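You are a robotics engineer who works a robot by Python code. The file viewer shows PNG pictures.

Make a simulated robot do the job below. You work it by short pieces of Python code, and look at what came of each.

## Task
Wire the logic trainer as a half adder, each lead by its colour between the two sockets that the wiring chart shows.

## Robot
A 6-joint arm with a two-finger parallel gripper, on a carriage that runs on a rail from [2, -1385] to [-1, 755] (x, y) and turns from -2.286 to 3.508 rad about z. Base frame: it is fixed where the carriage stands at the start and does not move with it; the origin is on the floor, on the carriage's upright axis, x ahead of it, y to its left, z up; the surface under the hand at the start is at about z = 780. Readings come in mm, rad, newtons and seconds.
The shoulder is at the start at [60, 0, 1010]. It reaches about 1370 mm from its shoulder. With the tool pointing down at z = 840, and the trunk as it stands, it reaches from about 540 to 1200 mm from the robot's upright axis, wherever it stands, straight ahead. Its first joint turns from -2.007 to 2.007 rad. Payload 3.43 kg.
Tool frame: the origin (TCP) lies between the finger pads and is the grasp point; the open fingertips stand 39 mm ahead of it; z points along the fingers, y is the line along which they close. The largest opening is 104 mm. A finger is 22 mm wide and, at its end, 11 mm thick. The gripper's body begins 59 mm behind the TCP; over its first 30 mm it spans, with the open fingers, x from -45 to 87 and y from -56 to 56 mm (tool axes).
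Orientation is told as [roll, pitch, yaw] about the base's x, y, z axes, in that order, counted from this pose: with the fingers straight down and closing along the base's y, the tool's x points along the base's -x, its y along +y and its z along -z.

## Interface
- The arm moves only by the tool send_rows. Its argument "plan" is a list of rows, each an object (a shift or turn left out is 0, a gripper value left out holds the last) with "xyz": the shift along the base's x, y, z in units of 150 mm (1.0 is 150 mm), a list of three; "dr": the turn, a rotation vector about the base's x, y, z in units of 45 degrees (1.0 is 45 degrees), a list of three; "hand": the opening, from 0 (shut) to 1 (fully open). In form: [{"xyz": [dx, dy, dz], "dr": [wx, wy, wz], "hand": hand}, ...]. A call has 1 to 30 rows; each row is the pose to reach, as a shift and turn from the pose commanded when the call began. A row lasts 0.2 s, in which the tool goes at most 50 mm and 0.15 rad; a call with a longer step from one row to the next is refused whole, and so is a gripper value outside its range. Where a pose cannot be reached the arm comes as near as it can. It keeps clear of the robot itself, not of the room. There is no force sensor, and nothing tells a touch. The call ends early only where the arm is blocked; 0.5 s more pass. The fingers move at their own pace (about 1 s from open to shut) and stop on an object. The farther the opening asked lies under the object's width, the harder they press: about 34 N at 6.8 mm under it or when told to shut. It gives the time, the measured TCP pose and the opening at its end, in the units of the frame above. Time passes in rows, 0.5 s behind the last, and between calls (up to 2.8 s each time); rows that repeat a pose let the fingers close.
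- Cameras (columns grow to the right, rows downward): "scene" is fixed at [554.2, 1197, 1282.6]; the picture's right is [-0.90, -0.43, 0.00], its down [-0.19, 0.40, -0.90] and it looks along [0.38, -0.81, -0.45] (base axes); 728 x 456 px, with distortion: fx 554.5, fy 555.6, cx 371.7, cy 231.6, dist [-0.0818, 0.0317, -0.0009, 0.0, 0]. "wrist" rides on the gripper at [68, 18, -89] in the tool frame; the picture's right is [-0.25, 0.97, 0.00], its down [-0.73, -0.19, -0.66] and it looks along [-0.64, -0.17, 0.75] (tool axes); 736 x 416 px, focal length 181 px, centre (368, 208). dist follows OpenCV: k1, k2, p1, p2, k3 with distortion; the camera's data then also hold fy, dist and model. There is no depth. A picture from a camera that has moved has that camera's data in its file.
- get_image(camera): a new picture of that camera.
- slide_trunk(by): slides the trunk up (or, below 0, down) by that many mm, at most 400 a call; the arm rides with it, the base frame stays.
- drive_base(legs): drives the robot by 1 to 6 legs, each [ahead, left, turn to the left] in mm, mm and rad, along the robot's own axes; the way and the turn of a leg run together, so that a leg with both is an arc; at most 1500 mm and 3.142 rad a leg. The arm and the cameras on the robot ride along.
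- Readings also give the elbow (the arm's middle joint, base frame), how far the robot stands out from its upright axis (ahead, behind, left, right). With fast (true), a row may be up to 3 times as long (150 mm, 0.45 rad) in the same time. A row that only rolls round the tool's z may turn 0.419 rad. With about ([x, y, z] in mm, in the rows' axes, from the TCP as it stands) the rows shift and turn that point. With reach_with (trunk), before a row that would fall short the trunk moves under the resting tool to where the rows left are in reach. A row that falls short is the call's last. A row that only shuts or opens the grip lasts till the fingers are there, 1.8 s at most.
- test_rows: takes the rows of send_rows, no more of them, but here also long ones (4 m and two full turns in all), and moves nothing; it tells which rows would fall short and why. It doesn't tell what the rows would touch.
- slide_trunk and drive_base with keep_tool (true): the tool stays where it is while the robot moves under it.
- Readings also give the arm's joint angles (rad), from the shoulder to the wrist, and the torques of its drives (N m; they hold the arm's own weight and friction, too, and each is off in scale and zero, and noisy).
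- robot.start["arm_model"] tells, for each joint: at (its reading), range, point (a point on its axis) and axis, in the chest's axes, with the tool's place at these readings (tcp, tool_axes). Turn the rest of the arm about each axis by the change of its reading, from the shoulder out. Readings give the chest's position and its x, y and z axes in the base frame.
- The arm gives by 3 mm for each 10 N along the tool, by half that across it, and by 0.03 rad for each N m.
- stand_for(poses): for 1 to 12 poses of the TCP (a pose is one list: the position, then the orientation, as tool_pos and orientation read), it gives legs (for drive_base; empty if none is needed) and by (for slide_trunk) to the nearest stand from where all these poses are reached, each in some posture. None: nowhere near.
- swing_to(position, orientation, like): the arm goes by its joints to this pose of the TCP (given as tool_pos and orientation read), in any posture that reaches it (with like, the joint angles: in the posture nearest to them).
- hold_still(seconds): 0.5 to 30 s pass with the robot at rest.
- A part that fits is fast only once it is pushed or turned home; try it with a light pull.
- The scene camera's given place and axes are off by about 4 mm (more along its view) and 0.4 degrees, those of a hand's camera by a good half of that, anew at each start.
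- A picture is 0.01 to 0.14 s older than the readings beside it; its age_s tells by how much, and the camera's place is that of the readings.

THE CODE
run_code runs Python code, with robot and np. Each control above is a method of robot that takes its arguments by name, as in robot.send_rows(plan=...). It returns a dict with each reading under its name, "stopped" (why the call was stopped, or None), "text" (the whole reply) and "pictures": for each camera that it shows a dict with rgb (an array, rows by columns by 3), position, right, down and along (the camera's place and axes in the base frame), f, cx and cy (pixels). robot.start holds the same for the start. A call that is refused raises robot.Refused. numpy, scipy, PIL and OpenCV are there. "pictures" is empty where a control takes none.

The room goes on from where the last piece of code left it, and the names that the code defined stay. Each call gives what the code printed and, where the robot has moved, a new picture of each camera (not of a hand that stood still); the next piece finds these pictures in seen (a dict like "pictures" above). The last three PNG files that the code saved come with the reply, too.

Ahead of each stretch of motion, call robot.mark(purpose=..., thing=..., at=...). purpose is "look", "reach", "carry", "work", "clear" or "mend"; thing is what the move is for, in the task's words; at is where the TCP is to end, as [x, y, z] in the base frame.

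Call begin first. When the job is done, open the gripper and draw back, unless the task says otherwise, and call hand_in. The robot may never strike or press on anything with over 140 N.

Request:
begin()

```text
The code runs in /workdir/runs/start0.
t: 0.0
tool_pos: [797.7, -136.1, 1128.9]
orientation: [0.0, 0.0, 0.001]
opening: 103.9
joint angles: [0.183, 0.489, 0.0, 1.765, 0.0, 0.888, -0.183]
joint torques: [-0.61, -57.5, -5.2, -10.79, 0.58, 0.61, 0.39]
elbow: [419.9, -66.9, 1595.2]
trunk travel left (down, up): [-625.0, 365.0]
robot x, y, heading: [3.1, 0.7, -0.001]
stands out: [864.0, 267.0, 985.0, 1615.0]
chest position: [0.9, 0.1, 1011.1]
chest axes: [[1.0, 0.0, 0.0], [0.0, 1.0, 0.0], [0.0, 0.0, 1.0]]
at 0 s; pictures: scene, wrist
```

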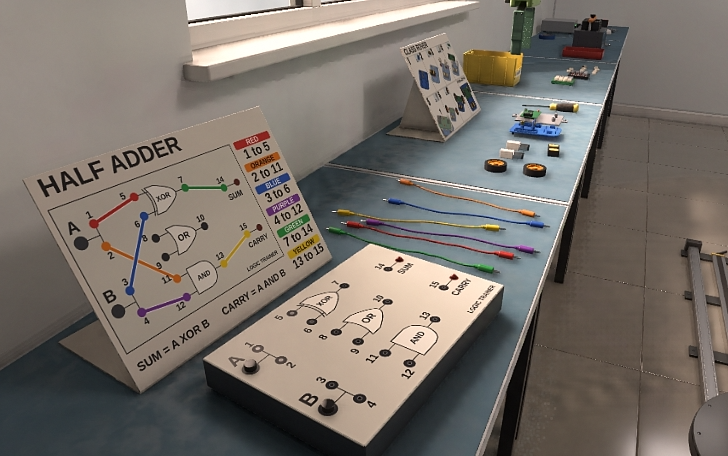

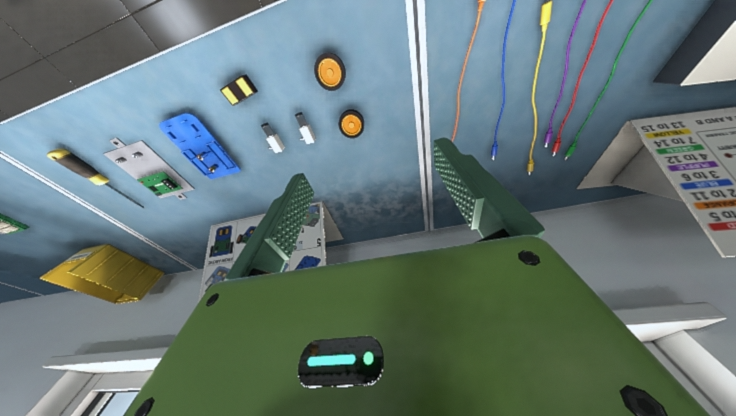

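```python
import numpy as np, cv2
from PIL import Image
s=robot.start
for k,v in s.items():
    if k not in('pictures',): print(k, v)
for c,p in s['pictures'].items():
    print(c,{k:v for k,v in p.items() if k!='rgb'})
def crop(img,x0,y0,x1,y1,sc,name):
    im=Image.fromarray(img[y0:y1,x0:x1]).resize((int((x1-x0)*sc),int((y1-y0)*sc)),Image.BICUBIC); im.save(name)
sc=s['pictures']['scene']['rgb']
crop(sc,20,90,345,400,4,'a.png')
crop(sc,190,230,520,456,4,'b.png')
crop(sc,310,165,570,285,5,'c.png')
```

```text
stopped None
text t: 0.0
tool_pos: [797.7, -136.1, 1128.9]
orientation: [0.0, 0.0, 0.001]
opening: 103.9
joint angles: [0.183, 0.489, 0.0, 1.765, 0.0, 0.888, -0.183]
joint torques: [-0.61, -57.5, -5.2, -10.79, 0.58, 0.61, 0.39]
elbow: [419.9, -66.9, 1595.2]
trunk travel left (down, up): [-625.0, 365.0]
robot x, y, heading: [3.1, 0.7, -0.001]
stands out: [864.0, 267.0, 985.0, 1615.0]
chest position: [0.9, 0.1, 1011.1]
chest axes: [[1.0, 0.0, 0.0], [0.0, 1.0, 0.0], [0.0, 0.0, 1.0]]
t 0.0
tool_pos [797.7, -136.1, 1128.9]
orientation [0.0, 0.0, 0.001]
opening 103.9
joint angles [0.183, 0.489, 0.0, 1.765, 0.0, 0.888, -0.183]
joint torques [-0.61, -57.5, -5.2, -10.79, 0.58, 0.61, 0.39]
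elbow [419.9, -66.9, 1595.2]
trunk travel left (down, up) [-625.0, 365.0]
robot x, y, heading [3.1, 0.7, -0.001]
stands out [864.0, 267.0, 985.0, 1615.0]
chest position [0.9, 0.1, 1011.1]
chest axes [[1.0, 0.0, 0.0], [0.0, 1.0, 0.0], [0.0, 0.0, 1.0]]
arm_model {'at': [0.18291, 0.48852, 0.0, 1.76418, 0.0, 0.8889, -0.18291], 'range': [[-1.95477, 1.95477], [-0.31416, 2.70526], [0.0, 0.0], [0.03491, 2.56563], [-2.86234, 2.86234], [-2.00713, 2.00713], [-3.00197, 3.00197]], 'point': [[60.0, 0.0, -100.0], [60.0, 0.0, 0.0], [155.5, -17.7, 182.8], [418.7, -66.4, 587.5], [559.8, -92.5, 530.8], [798.6, -136.7, 333.6], [798.6, -136.7, 263.6]], 'axis': [[0.0, 0.0, -1.0], [0.182, 0.9833, 0.0], [0.0, 0.0, 0.0], [0.182, 0.9833, 0.0], [0.7634, -0.1413, -0.6303], [0.1819, 0.9833, 0.0], [0.0, 0.0, -1.0]], 'slides': [False, False, False, False, False, False, False], 'tcp': [798.7, -136.7, 119.1], 'tool_axes': [[-1.0, 0.0, 0.0], [0.0, 1.0, 0.0], [0.0, 0.0, -1.0]]}
scene {'position': array([ 554.2, 1197. , 1282.6]), 'right': array([-0.9038, -0.4279,  0.    ]), 'down': array([-0.1905,  0.4024, -0.8954]), 'along': array([ 0.3832, -0.8093, -0.4452]), 'f': 554.5, 'cx': 371.7, 'cy': 231.6, 'fy': 555.6, 'dist': array([-0.0818,  0.0317, -0.0009,  0.    ,  0.    ]), 'model': 'radial', 'age_s': 0.03}
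wrist {'position': array([ 731. , -118.9, 1217.6]), 'right': array([ 2.528e-01,  9.675e-01, -9.000e-04]), 'down': array([ 0.7301, -0.1902,  0.6562]), 'along': array([ 0.6348, -0.1666, -0.7545]), 'f': 180.8, 'cx': 368.0, 'cy': 208.0, 'age_s': 0.023}
at 0 s; pictures: a.png, b.png, c.png
```

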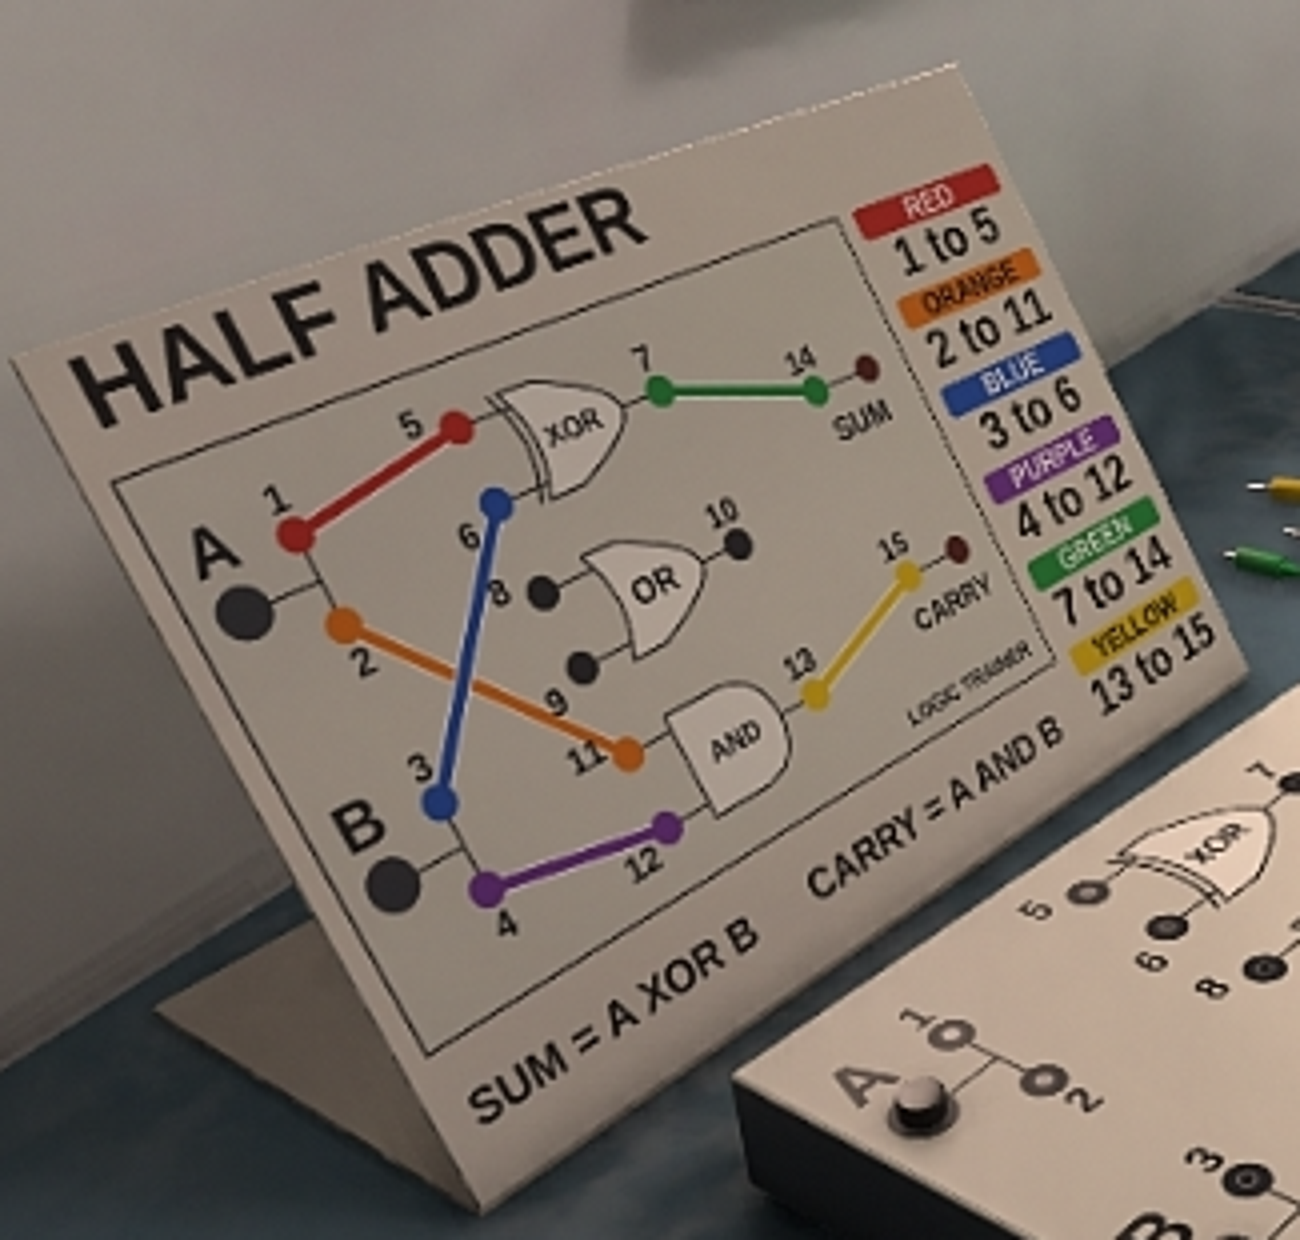

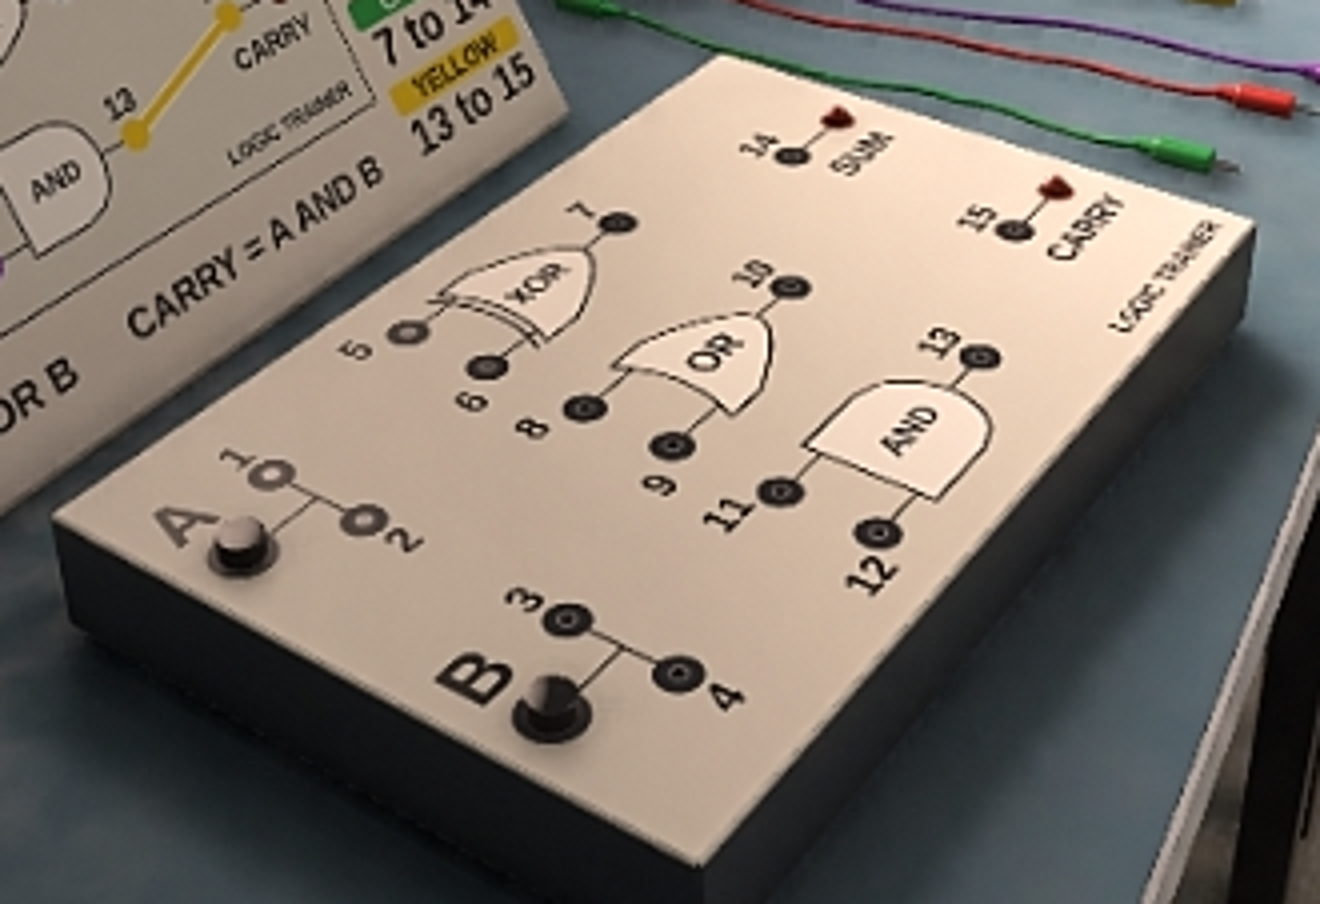

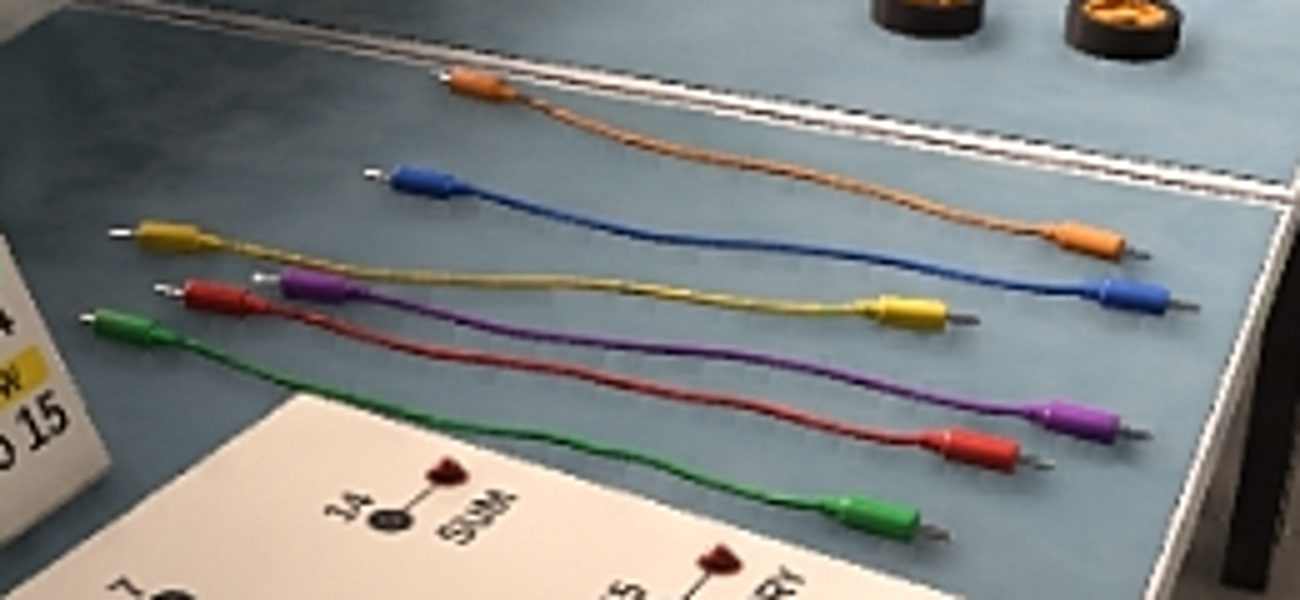

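```python
from scipy.spatial.transform import Rotation as Rot
from scipy.optimize import least_squares
import pickle, os
def camR(p): 
    M=np.array([p['right'],p['down'],p['along']],float)
    u,_,vt=np.linalg.svd(M); return u@vt
def Kof(p): return np.array([[p['f'],0,p['cx']],[0,p.get('fy',p['f']),p['cy']],[0,0,1.]])
def dof(p): return np.array(p.get('dist',np.zeros(5)),float)
def ray(p,uv):
    n=cv2.undistortPoints(np.array([[uv]],float),Kof(p),dof(p))[0,0]
    d=camR(p).T@np.array([n[0],n[1],1.]); return d/np.linalg.norm(d)
def onz(p,uv,z):
    d=ray(p,uv); o=np.array(p['position'],float); return o+d*(z-o[2])/d[2]
def proj(p,X):
    X=np.atleast_2d(np.array(X,float)); c=(X-np.array(p['position']))@camR(p).T
    uv,_=cv2.projectPoints(c,np.zeros(3),np.zeros(3),Kof(p),dof(p)); return uv[:,0]
def tri(obs):
    A=np.zeros((3,3));b=np.zeros(3)
    for p,uv in obs:
        d=ray(p,uv);M=np.eye(3)-np.outer(d,d);A+=M;b+=M@np.array(p['position'])
    X=np.linalg.solve(A,b)
    return X,[np.round(proj(p,X)[0]-uv,2) for p,uv in obs]
np.set_printoptions(precision=2,suppress=True,linewidth=160)
S0=s['pictures']['scene'];W0=s['pictures']['wrist']
cp=lambda x,y:(310+x/5-0.5,165+y/5-0.5)
plugs={'orange':[(430,72),(450,80),(497,88),(1065,236),(1122,246),(1152,254)],
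'blue':[(365,173),(393,178),(445,184),(1105,294),(1167,299),(1200,306)],
'yellow':[(110,233),(137,235),(198,239),(882,311),(945,315),(980,320)],
'purple':[(255,277),(283,283),(340,289),(1052,416),(1117,428),(1152,435)],
'red':[(156,289),(185,294),(245,301),(950,445),(1017,456),(1055,464)],
'green':[(80,318),(97,322),(153,332),(845,511),(917,526),(950,535)]}
for c,pts in plugs.items():
    P=np.array([onz(S0,cp(*q),786) for q in pts]); print(c); print(P)
bp=lambda x,y:(190+x/4-0.5,230+y/4-0.5)
socks={1:(271,474),2:(364,520),3:(568,619),4:(678,674),5:(408,332),6:(487,367),7:(617,222),8:(585,408),9:(673,446),10:(790,287),11:(781,491),12:(878,533),13:(980,356),14:(792,156),15:(1014,231)}
for z in (820,830):
  for k,q in socks.items(): print(k,onz(S0,bp(*q),z))
for q in [(52,518),(720,55),(1256,222),(700,866)]: print(onz(S0,bp(*q),825))
print(onz(S0,bp(72,627),780),onz(S0,bp(1244,318),780))
crop(W0['rgb'],420,0,736,260,4,'a.png')
crop(W0['rgb'],200,120,560,300,3.5,'b.png')
```

```text
orange
[[1053.85    3.33  786.  ]
 [1040.61    9.18  786.  ]
 [1015.6     9.24  786.  ]
 [ 725.84   65.74  786.  ]
 [ 701.1    65.54  786.  ]
 [ 687.7    68.31  786.  ]]
blue
[[1030.44  133.61  786.  ]
 [1016.56  133.42  786.  ]
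 [ 992.55  129.63  786.  ]
 [ 698.5   117.5   786.  ]
 [ 673.92  111.17  786.  ]
 [ 660.19  112.07  786.  ]]
yellow
[[1103.34  241.41  786.  ]
 [1091.71  238.23  786.  ]
 [1065.84  230.63  786.  ]
 [ 779.12  173.56  786.  ]
 [ 754.63  166.11  786.  ]
 [ 740.46  164.56  786.  ]]
purple
[[1026.45  254.56  786.  ]
 [1013.25  254.82  786.  ]
 [ 989.27  249.9   786.  ]
 [ 696.03  235.58  786.  ]
 [ 671.42  234.7   786.  ]
 [ 658.23  234.66  786.  ]]
red
[[1058.52  282.68  786.  ]
 [1045.36  281.78  786.  ]
 [1019.88  277.1   786.  ]
 [ 726.08  275.09  786.  ]
 [ 701.28  272.86  786.  ]
 [ 687.07  272.96  786.  ]]
green
[[1073.57  320.15  786.  ]
 [1065.49  320.4   786.  ]
 [1040.57  318.71  786.  ]
 [ 748.5   339.86  786.  ]
 [ 722.33  339.33  786.  ]
 [ 710.13  340.56  786.  ]]
1 [941.4  733.59 820.  ]
2 [900.49 739.85 820.  ]
3 [818.83 751.98 820.  ]
4 [778.22 758.73 820.  ]
5 [944.88 644.27 820.  ]
6 [907.84 650.45 820.  ]
7 [911.53 544.96 820.  ]
8 [864.95 656.57 820.  ]
9 [828.07 662.44 820.  ]
10 [831.5  557.75 820.  ]
11 [785.5 668.6 820. ]
12 [748.9  674.64 820.  ]
13 [752.09 569.34 820.  ]
14 [870.18 468.56 820.  ]
15 [768.2  484.65 820.  ]
1 [933.03 743.61 830.  ]
2 [893.   749.73 830.  ]
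3 [813.11 761.6  830.  ]
4 [773.38 768.21 830.  ]
5 [936.43 656.22 830.  ]
6 [900.19 662.26 830.  ]
7 [903.8  559.06 830.  ]
8 [858.23 668.25 830.  ]
9 [822.15 674.   830.  ]
10 [825.51 571.57 830.  ]
11 [780.5  680.02 830.  ]
12 [744.69 685.93 830.  ]
13 [747.81 582.91 830.  ]
14 [863.35 484.31 830.  ]
15 [763.58 500.05 830.  ]
[987.23 788.04 825.  ]
[931.7  408.84 825.  ]
[682.19 446.1  825.  ]
[738.68 825.06 825.  ]
[986.74 788.54 780.  ] [682.07 446.01 780.  ]
at 0 s; pictures: a.png, b.png
```

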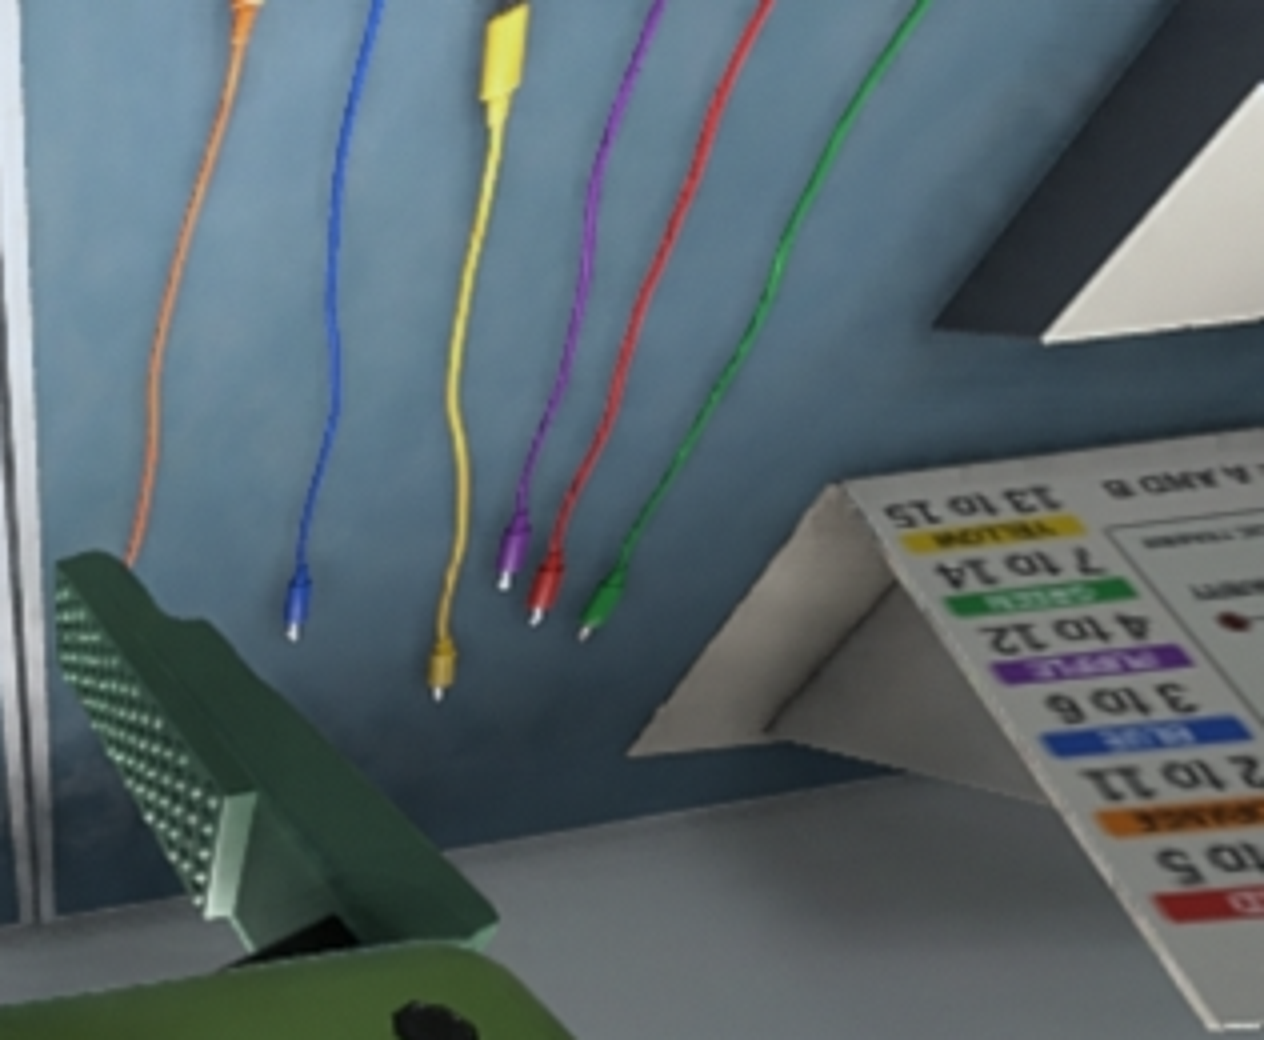

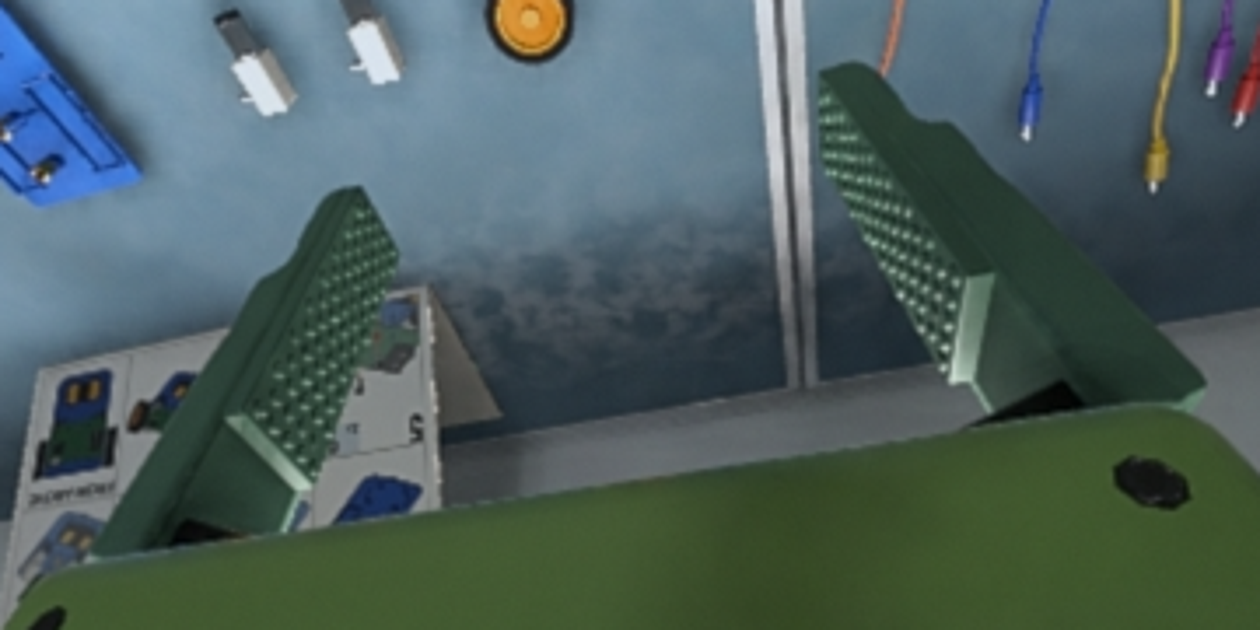

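```python
R0=np.diag([-1.,1,-1])
def toolR(o): return Rot.from_euler('xyz',o).as_matrix()@R0
def rpy(R): return Rot.from_matrix(R@R0).as_euler('xyz')
Rt=toolR(s['orientation']);Pt=np.array(s['tool_pos'])
print('cam in tool',Rt.T@(W0['position']-Pt)); print(np.round(camR(W0)@Rt,4).tolist())
WT=dict(W0); WT['position']=np.array([68.,18,-89]); M=camR(W0)@Rt; WT['right'],WT['down'],WT['along']=M
def onplane(p,uv,n,d):
    r=ray(p,uv);o=np.array(p['position'],float);n=np.array(n,float);return o+r*(d-n@o)/(n@r)
f=lambda x,y:(200+x/3.5-0.5,120+y/3.5-0.5)
for q in [(358,186),(398,258),(243,418),(310,482)]: print('L',onplane(WT,f(*q),[0,1,0],-52))
for q in [(820,72),(822,160),(968,274),(948,380)]: print('R',onplane(WT,f(*q),[0,1,0],52))
for q in [(240,280),(380,260),(520,238)]: print('body',onplane(WT,q,[0,0,1],-59))
am=s['arm_model']; AT=np.array(am['at']); PT=np.array(am['point']); AX=np.array(am['axis']); RNG=np.array(am['range'])
def fk(q,chest):
    R=np.eye(3);t=np.zeros(3);pts=[]
    for i in range(7):
        pts.append(R@PT[i]+t+chest)
        if i==2: continue
        Ri=Rot.from_rotvec(AX[i]/np.linalg.norm(AX[i])*(q[i]-AT[i])).as_matrix()
        t=t+R@(PT[i]-Ri@PT[i]);R=R@Ri
    return R@np.array(am['tcp'])+t+chest,R@R0,pts
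IDX=[0,1,3,4,5,6]
def ik(P,R,chest,q0):
    def res(x):
        q=np.zeros(7);q[IDX]=x;p,r,_=fk(q,chest)
        return np.r_[(p-P)/200,Rot.from_matrix(r@R.T).as_rotvec()]
    o=least_squares(res,np.array(q0)[IDX],method='lm');q=np.zeros(7);q[IDX]=o.x
    return q,np.linalg.norm(o.fun)
def ori(yaw,pitch): return Rot.from_euler('ZY',[yaw,pitch],degrees=True).as_matrix()@R0
tests={'pickR':([715,273,786],0,52),'pickO':([715,65,786],0,52),'hang':([830,560,1230],0,20),'s1':([937,739,845],-8,-38),'s12':([747,680,845],-8,-38),'s15':([766,492,845],-8,-38),'s6':([904,656,845],37,-38),'p2':([800,520,831],60,52),'p2b':([830,480,831],90,52),'p2c':([950,300,786],140,52)}
for by,cz in [(0,1011),(0,800),(200,800),(400,800),(400,650),(200,650),(0,650)]:
    ch=np.array([0.9,by,cz]);print('base',by,cz)
    for n,(G,yw,pt) in tests.items():
        R=ori(yw,pt);P=np.array(G)-R@np.array([-7,0,36]);q0=AT.copy();q0[0]=-np.arctan2(P[1]-by,P[0]);q=q0
        for k in np.linspace(0,1,5):
            Rk=ori(yw*k,pt*k); q,e=ik(np.array(G)-Rk@np.array([-7,0,36]),Rk,ch,q)
        print('  ',n,q[IDX],round(e,3))
crop(W0['rgb'],270,160,330,270,10,'a.png')
crop(W0['rgb'],425,130,505,240,10,'b.png')
```

```text
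cam in tool [ 66.68  17.27 -88.7 ]
[[-0.2538, 0.9673, 0.0009], [-0.73, -0.1909, -0.6563], [-0.6346, -0.1672, 0.7545]]
L [ 10.32 -52.    38.61]
L [-10.39 -52.    38.17]
L [  8.5  -52.   -27.45]
L [-10.04 -52.   -26.72]
R [ 7.98 52.   43.76]
R [-13.    52.    43.83]
R [  7.93  52.   -25.14]
R [-13.34  52.   -24.43]
body [ 22.58 -38.53 -59.  ]
body [ 22.33   9.63 -59.  ]
body [ 23.02  46.51 -59.  ]
base 0 1011
   pickR [-0.31  1.04  1.57  0.25  1.42  0.16] 0.0
   pickO [-0.08  1.01  1.69  0.06  1.36  0.03] 0.0
   hang [-0.58  0.87  0.7   0.2   1.86  0.61] 0.0
   s1 [-0.81  1.13  1.06 -0.85  0.73  1.54] 0.0
   s12 [-0.93  0.92  1.61 -1.21  0.61  2.1 ] 0.0
   s15 [-0.75  0.82  1.94 -1.7   0.51  2.5 ] 0.0
   s6 [-0.66  0.95  1.53  1.38 -0.01 -1.37] 0.0
   p2 [-0.69  1.24  0.89 -0.29  1.88 -0.32] 0.0
   p2b [-0.72  1.14  1.15 -0.63  1.56 -0.6 ] 0.0
   p2c [-0.52  1.01  1.67 -1.53  0.83 -0.59] 0.0
base 0 800
   pickR [-0.31  0.81  1.55  0.25  1.66  0.22] 0.0
   pickO [-0.08  0.77  1.66  0.06  1.62  0.05] 0.0
   hang [-0.58  0.9   0.17  0.27  2.19  0.74] 0.248
   s1 [-0.81  0.98  0.94 -0.68  0.93  1.29] 0.0
   s12 [-0.93  0.72  1.52 -0.9   0.76  1.69] 0.0
   s15 [-0.75  0.57  1.85 -1.13  0.56  1.84] 0.0
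   s6 [-0.66  0.76  1.44 -0.04  0.28  0.05] 0.0
   p2 [-0.69  1.08  0.8  -0.33  2.11 -0.4 ] 0.0
   p2b [-0.72  0.96  1.08 -0.65  1.75 -0.75] 0.0
   p2c [-0.52  0.77  1.65 -1.3   0.87 -0.94] 0.0
base 200 800
   pickR [-0.09  0.77  1.66  0.07  1.62  0.06] 0.0
   pickO [ 0.16  0.78  1.64 -0.12  1.63 -0.1 ] 0.0
   hang [-0.4   0.74  0.51  0.17  2.21  0.48] 0.0
   s1 [-0.66  0.76  1.43 -0.84  0.63  1.42] 0.0
   s12 [-0.76  0.55  1.9  -1.17  0.55  1.89] 0.0
   s15 [-0.52  0.45  2.12 -1.53  0.39  2.08] 0.0
   s6 [-0.47  0.63  1.73  0.71  0.17 -0.85] 0.0
   p2 [-0.53  0.87  1.29 -0.41  1.8  -0.44] 0.0
   p2b [-0.55  0.79  1.49 -0.74  1.49 -0.71] 0.0
   p2c [-0.29  0.7   1.85 -1.59  0.72 -0.79] 0.0
base 400 800
   pickR [ 0.15  0.78  1.64 -0.12  1.63 -0.1 ] 0.0
   pickO [ 0.38  0.84  1.49 -0.3   1.68 -0.27] 0.0
   hang [-0.19  0.58  0.84  0.07  2.06  0.21] 0.0
   s1 [-0.47  0.63  1.72 -1.05  0.42  1.51] 0.0
   s12 [-0.52  0.43  2.17 -1.59  0.39  2.14] 0.0
   s15 [-0.21  0.38  2.27 -2.17  0.25  2.46] 0.0
   s6 [-0.22  0.56  1.89  1.29  0.27 -1.62] 0.0
   p2 [-0.33  0.77  1.54 -0.54  1.6  -0.51] 0.0
   p2b [-0.34  0.69  1.72 -0.89  1.28 -0.71] 0.0
   p2c [-0.03  0.67  1.93 -1.9   0.59 -0.68] 0.0
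base 400 650
   pickR [ 0.15  0.65  1.53 -0.12  1.86 -0.13] 0.0
   pickO [ 0.38  0.72  1.38 -0.31  1.9  -0.34] 0.0
   hang [-0.18  0.73  0.17  0.12  2.51  0.28] 0.156
   s1 [-0.47  0.52  1.57 -0.68  0.59  1.09] 0.0
   s12 [-0.52  0.27  2.01 -0.93  0.49  1.42] 0.0
   s15 [-0.21  0.21  2.11 -0.84  0.28  1.09] 0.0
   s6 [-0.22  0.43  1.74  0.65  0.43 -0.95] 0.0
   p2 [-0.33  0.65  1.41 -0.56  1.8  -0.63] 0.0
   p2b [-0.34  0.56  1.6  -0.85  1.45 -0.91] 0.0
   p2c [-0.03  0.51  1.82 -1.49  0.56 -1.16] 0.0
base 200 650
   pickR [-0.09  0.64  1.55  0.07  1.85  0.07] 0.0
   pickO [ 0.16  0.65  1.53 -0.13  1.86 -0.13] 0.0
   hang [-0.39  0.75  0.17  0.24  2.35  0.57] 0.332
   s1 [-0.66  0.67  1.27 -0.65  0.82  1.17] 0.0
   s12 [-0.76  0.42  1.75 -0.84  0.7   1.49] 0.0
   s15 [-0.52  0.3   1.97 -0.91  0.5   1.39] 0.0
   s6 [-0.47  0.51  1.58  0.28  0.41 -0.4 ] 0.0
   p2 [-0.53  0.78  1.14 -0.45  2.01 -0.54] 0.0
   p2b [-0.55  0.68  1.35 -0.74  1.66 -0.87] 0.0
   p2c [-0.29  0.55  1.75 -1.31  0.75 -1.17] 0.0
base 0 650
   pickR [-0.31  0.69  1.44  0.26  1.88  0.28] 0.0
   pickO [-0.08  0.64  1.55  0.06  1.85  0.06] 0.0
   hang [-0.56  0.78  0.17  0.32  2.07  0.79] 0.6
   s1 [-0.81  0.94  0.69 -0.58  1.16  1.1 ] 0.0
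   s12 [-0.93  0.62  1.37 -0.73  0.93  1.45] 0.0
   s15 [-0.75  0.45  1.7  -0.82  0.72  1.46] 0.0
   s6 [-0.66  0.67  1.28 -0.02  0.53  0.03] 0.0
   p2 [-0.69  1.05  0.54 -0.41  2.38 -0.53] 0.0
   p2b [-0.72  0.89  0.92 -0.69  1.94 -0.91] 0.0
   p2c [-0.52  0.64  1.54 -1.13  0.95 -1.22] 0.0
at 0 s; pictures: a.png, b.png
```

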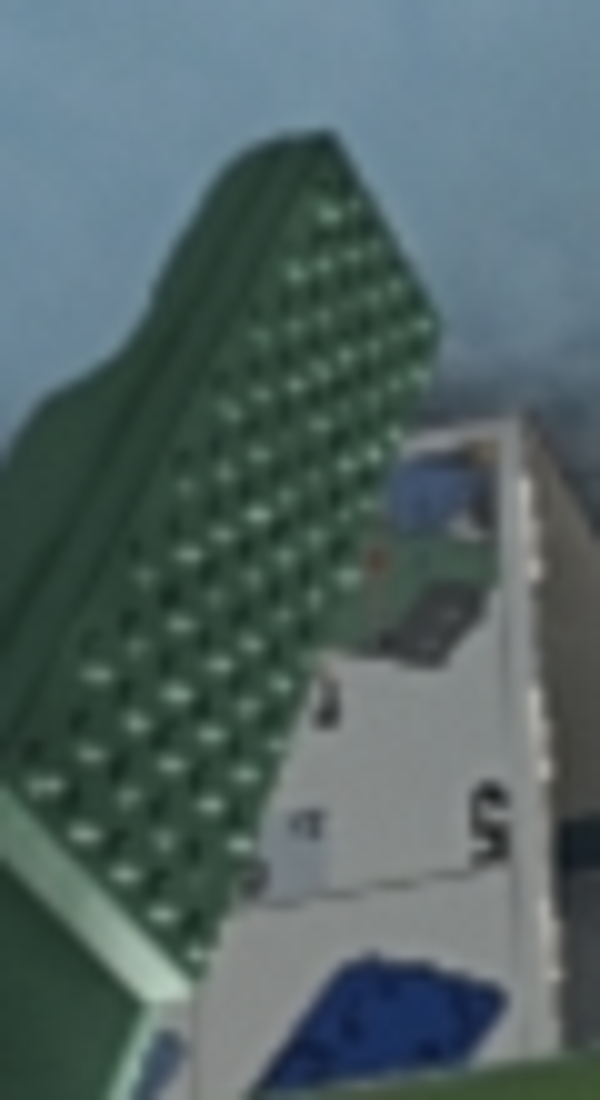

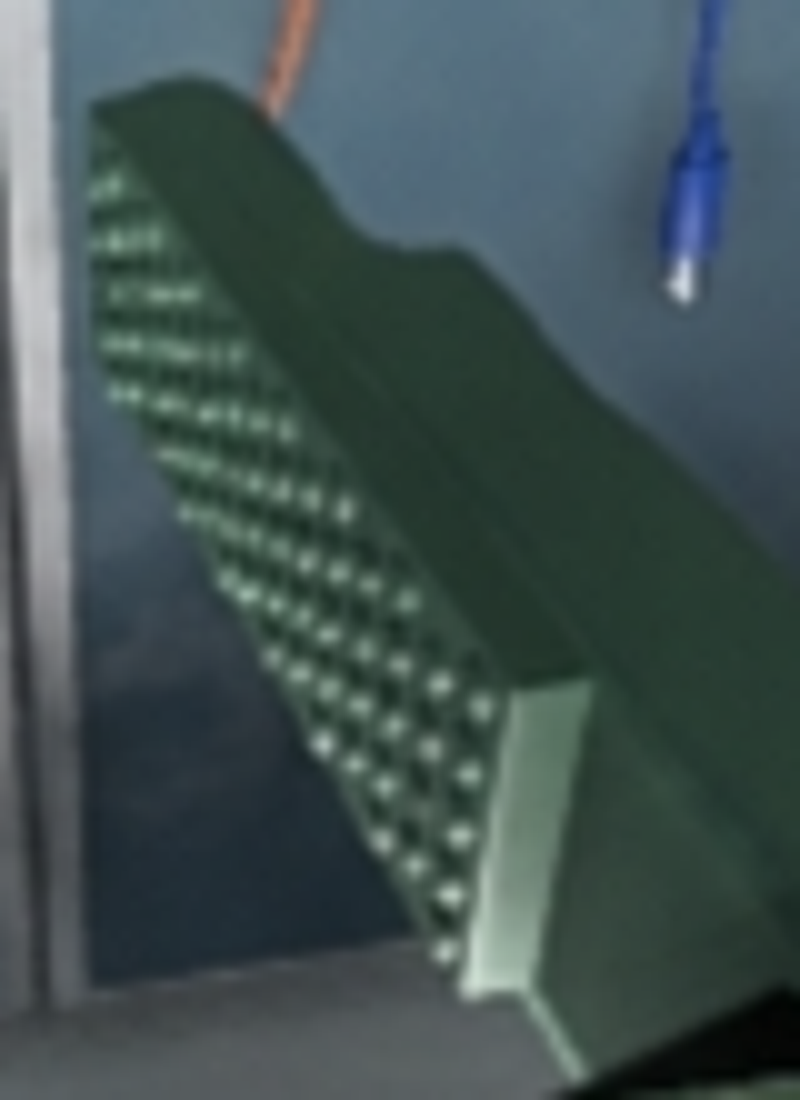

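```python
from scipy.interpolate import CubicSpline, PchipInterpolator
LOG=[dict(tag='start',r={k:v for k,v in s.items() if k not in('pictures','arm_model')},scene=S0,wrist=W0,cmd=(Pt.copy(),R0.copy()))]
CMD={'P':np.array([798.5,-136.5,1129.3]),'R':R0.copy(),'h':1.0}
CORN=np.array([-10.5,0,39.])
def mkrows(poses):
    rows=[]
    for P,R,h in poses:
        rows.append({'xyz':[float(v) for v in (P-CMD['P'])/150],'dr':[float(v) for v in Rot.from_matrix(R@CMD['R'].T).as_rotvec()/(np.pi/4)],'hand':float(np.clip(h,0,1))})
    return rows
def path(wps,ref=CORN,vmax=42,wmax=0.13,nmin=3,ramp=0.25):
    """wps: list of (pos of ref point, R, hand); smooth path from the commanded pose"""
    Ps=[CMD['P']+CMD['R']@ref]+[np.array(w[0],float) for w in wps];Rs=[CMD['R']]+[w[1] for w in wps];Hs=[CMD['h']]+[w[2] for w in wps]
    d=[0]
    for i in range(1,len(Ps)):
        d.append(d[-1]+max(np.linalg.norm(Ps[i]-Ps[i-1])/vmax,Rot.from_matrix(Rs[i]@Rs[i-1].T).magnitude()/wmax,1e-3))
    d=np.array(d)
    rv=np.array([Rot.from_matrix(R@Rs[0].T).as_rotvec() for R in Rs])
    fp=PchipInterpolator(d,np.array(Ps));fr=PchipInterpolator(d,rv)
    u=np.linspace(0,d[-1],600);pp=fp(u);RR=Rot.from_rotvec(fr(u))*Rot.from_matrix(Rs[0]);tp=pp-RR.apply(ref)
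    ds=np.maximum.reduce([np.linalg.norm(np.diff(tp,axis=0),axis=1)/vmax,np.linalg.norm(np.diff(pp,axis=0),axis=1)/vmax,(RR[1:]*RR[:-1].inv()).magnitude()/wmax])+1e-9
    L=np.r_[0,np.cumsum(ds)]
    n=max(nmin,int(np.ceil(L[-1]/(1-ramp))))
    tt=np.linspace(0,1,2001);v=np.minimum(1,np.minimum(tt,1-tt)/ramp+1e-6);sv=np.cumsum(v);sv=(sv-sv[0])/(sv[-1]-sv[0])
    uu=np.interp(np.interp(np.arange(1,n+1)/n,tt,sv)*L[-1],L,u);uu[-1]=d[-1]
    out=[]
    for x in uu:
        R=Rot.from_rotvec(fr(x)).as_matrix()@Rs[0];out.append((fp(x)-R@ref,R,float(np.interp(x,d,Hs))))
    return out
def snap(tag,r=None):
    a=robot.get_image(camera='scene');b=robot.get_image(camera='wrist')
    e=dict(tag=tag,r={k:v for k,v in (r or b).items() if k!='pictures'},scene=a['pictures']['scene'],wrist=b['pictures']['wrist'],cmd=(CMD['P'].copy(),CMD['R'].copy()))
    LOG.append(e);return e
def send(poses,tag=None,show=True):
    r=None
    for i in range(0,len(poses),30):
        ch=poses[i:i+30];r=robot.send_rows(plan=mkrows(ch))
        CMD['P'],CMD['R'],CMD['h']=ch[-1][0].copy(),ch[-1][1].copy(),ch[-1][2]
        if r['stopped']: print('STOPPED',r['stopped'],r['text']);break
    if show:
        print(tag,'t',r['t'],'pos',r['tool_pos'],'err',np.array(r['tool_pos'])-CMD['P'],'rerr mrad',1000*Rot.from_matrix(toolR(r['orientation'])@CMD['R'].T).as_rotvec(),'open',r['opening'],'q',r['joint angles'],'tq',r['joint torques'],'chest',r['chest position'])
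    if tag: snap(tag,r)
    return r
def test(poses):
    for i in range(0,len(poses),30):
        print(robot.test_rows(plan=mkrows(poses[i:i+30]))['text'].split('\n')[0:3])
def tcp(pos,R,ref=CORN): return [float(v) for v in np.round(np.array(pos)-R@ref,1)]
Rg=ori(5,50)
ps=path([([745,235,915],ori(4,42),0.35)])
print(len(ps));print(robot.test_rows(plan=mkrows(ps))['text'])
robot.mark(purpose='reach',thing='red lead, first plug',at=tcp([719,274,781],Rg))
r=send(ps,'in1');print(r['text']);print(r['pictures'].keys())
```

```text
14
every row is in reach
in1 t 3.9 pos [763.5, 237.1, 950.1] err [ 0.25  0.82 -0.91] rerr mrad [-2.09 -2.19  0.19] open 35.7 q [-0.284, 0.848, 0.0, 1.588, 0.143, 1.428, 0.141] tq [-0.67, -72.92, -3.2, -9.59, 0.38, 1.64, 0.37] chest [1.0, 0.1, 1011.1]
t: 3.9
tool_pos: [763.5, 237.1, 950.1]
orientation: [-0.003, 0.731, 0.068]
opening: 35.7
joint angles: [-0.284, 0.848, 0.0, 1.588, 0.143, 1.428, 0.141]
joint torques: [-0.67, -72.92, -3.2, -9.59, 0.38, 1.64, 0.37]
elbow: [584.7, 152.4, 1432.1]
joints allow a turn about the tool's z of: [2.793, -3.142]
trunk travel left (down, up): [-625.0, 365.0]
robot x, y, heading: [3.1, 0.7, -0.001]
stands out: [973.0, 267.0, 985.0, 1615.0]
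chest position: [1.0, 0.1, 1011.1]
chest axes: [[1.0, 0.0, -0.0001], [0.0, 1.0, 0.0], [0.0001, 0.0, 1.0]]
dict_keys([])
at 4 s; pictures: scene, wrist
```

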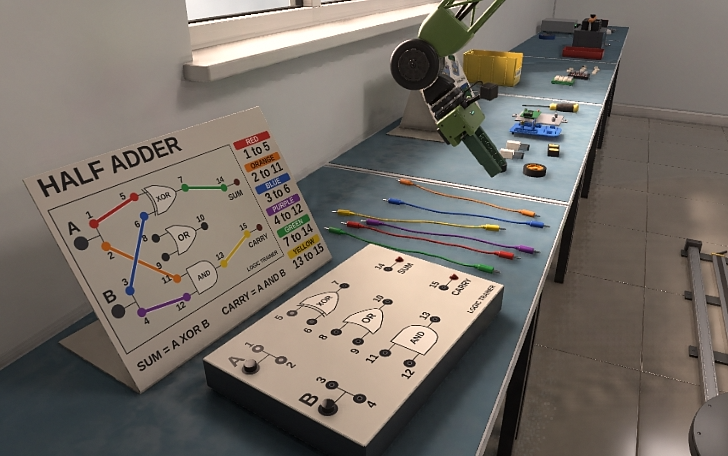

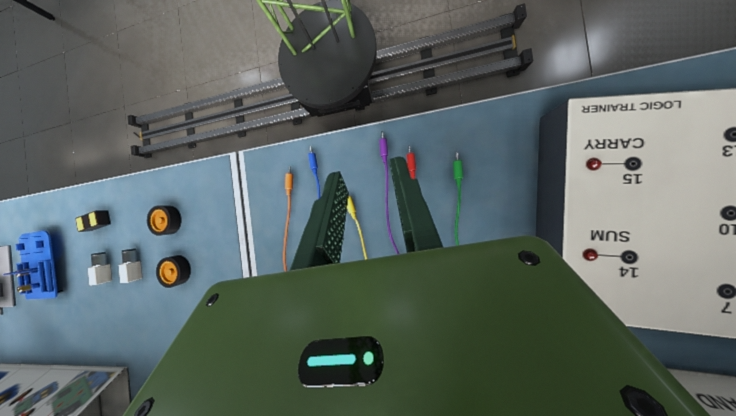

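```python
e=LOG[-1]
def zoom(p,x0,y0,x1,y1,sc,name,pts=None,gamma=1.0,grid=10,lines=None):
    img=p['rgb'] if isinstance(p,dict) else p
    x0,y0,x1,y1=[int(round(v)) for v in (x0,y0,x1,y1)]
    x0=max(x0,0);y0=max(y0,0);x1=min(x1,img.shape[1]);y1=min(y1,img.shape[0])
    im=cv2.resize(np.ascontiguousarray(img[y0:y1,x0:x1]),None,fx=sc,fy=sc,interpolation=cv2.INTER_CUBIC)
    im=(255*(im/255.)**gamma).astype(np.uint8).copy()
    T=lambda u,v:(int(round((u-x0+0.5)*sc-0.5)),int(round((v-y0+0.5)*sc-0.5)))
    if grid:
        for u in range(-(-x0//grid)*grid,x1,grid):
            a=T(u,y0)[0];cv2.line(im,(a,0),(a,8),(255,255,0),1);cv2.putText(im,str(u),(a-12,20),0,0.4,(255,255,0),1)
        for v in range(-(-y0//grid)*grid,y1,grid):
            a=T(x0,v)[1];cv2.line(im,(0,a),(8,a),(255,255,0),1);cv2.putText(im,str(v),(10,a+4),0,0.4,(255,255,0),1)
    if pts is not None:
        for u,v in pts: cv2.drawMarker(im,T(u,v),(0,255,255),cv2.MARKER_CROSS,9,1)
    if lines is not None:
        for L in lines: cv2.polylines(im,[np.array([T(u,v) for u,v in L],np.int32)],False,(0,255,255),1,cv2.LINE_AA)
    if name: Image.fromarray(im).save(name)
    return im
for E in LOG:
    Rr=toolR(E['r']['orientation']);print(Rr.T@(E['wrist']['position']-np.array(E['r']['tool_pos'])),np.round(camR(E['wrist'])@Rr,4).tolist())
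Rr=toolR(e['r']['orientation']);Pr=np.array(e['r']['tool_pos'])
T=[[-10.5,18,39],[10.5,18,39],[-10.5,29,39],[10.5,29,39],[68,18,-89],[87,18,-89],[-45,56,-59],[-45,56,-89],[22,56,-59],[0,0,-214]]
zoom(e['scene'],380,0,540,190,6,'a.png',pts=proj(e['scene'],[Pr+Rr@np.array(t) for t in T]),gamma=0.7)
zoom(e['wrist'],270,120,480,260,6,'b.png')
zoom(e['wrist'],530,80,736,345,5,'c.png')
```

```text
[ 66.68  17.27 -88.7 ] [[-0.2538, 0.9673, 0.0009], [-0.73, -0.1909, -0.6563], [-0.6346, -0.1672, 0.7545]]
[ 69.3   17.23 -91.43] [[-0.2546, 0.967, -0.0006], [-0.7307, -0.1928, -0.6549], [-0.6335, -0.1663, 0.7557]]
at 4 s; pictures: a.png, b.png, c.png
```

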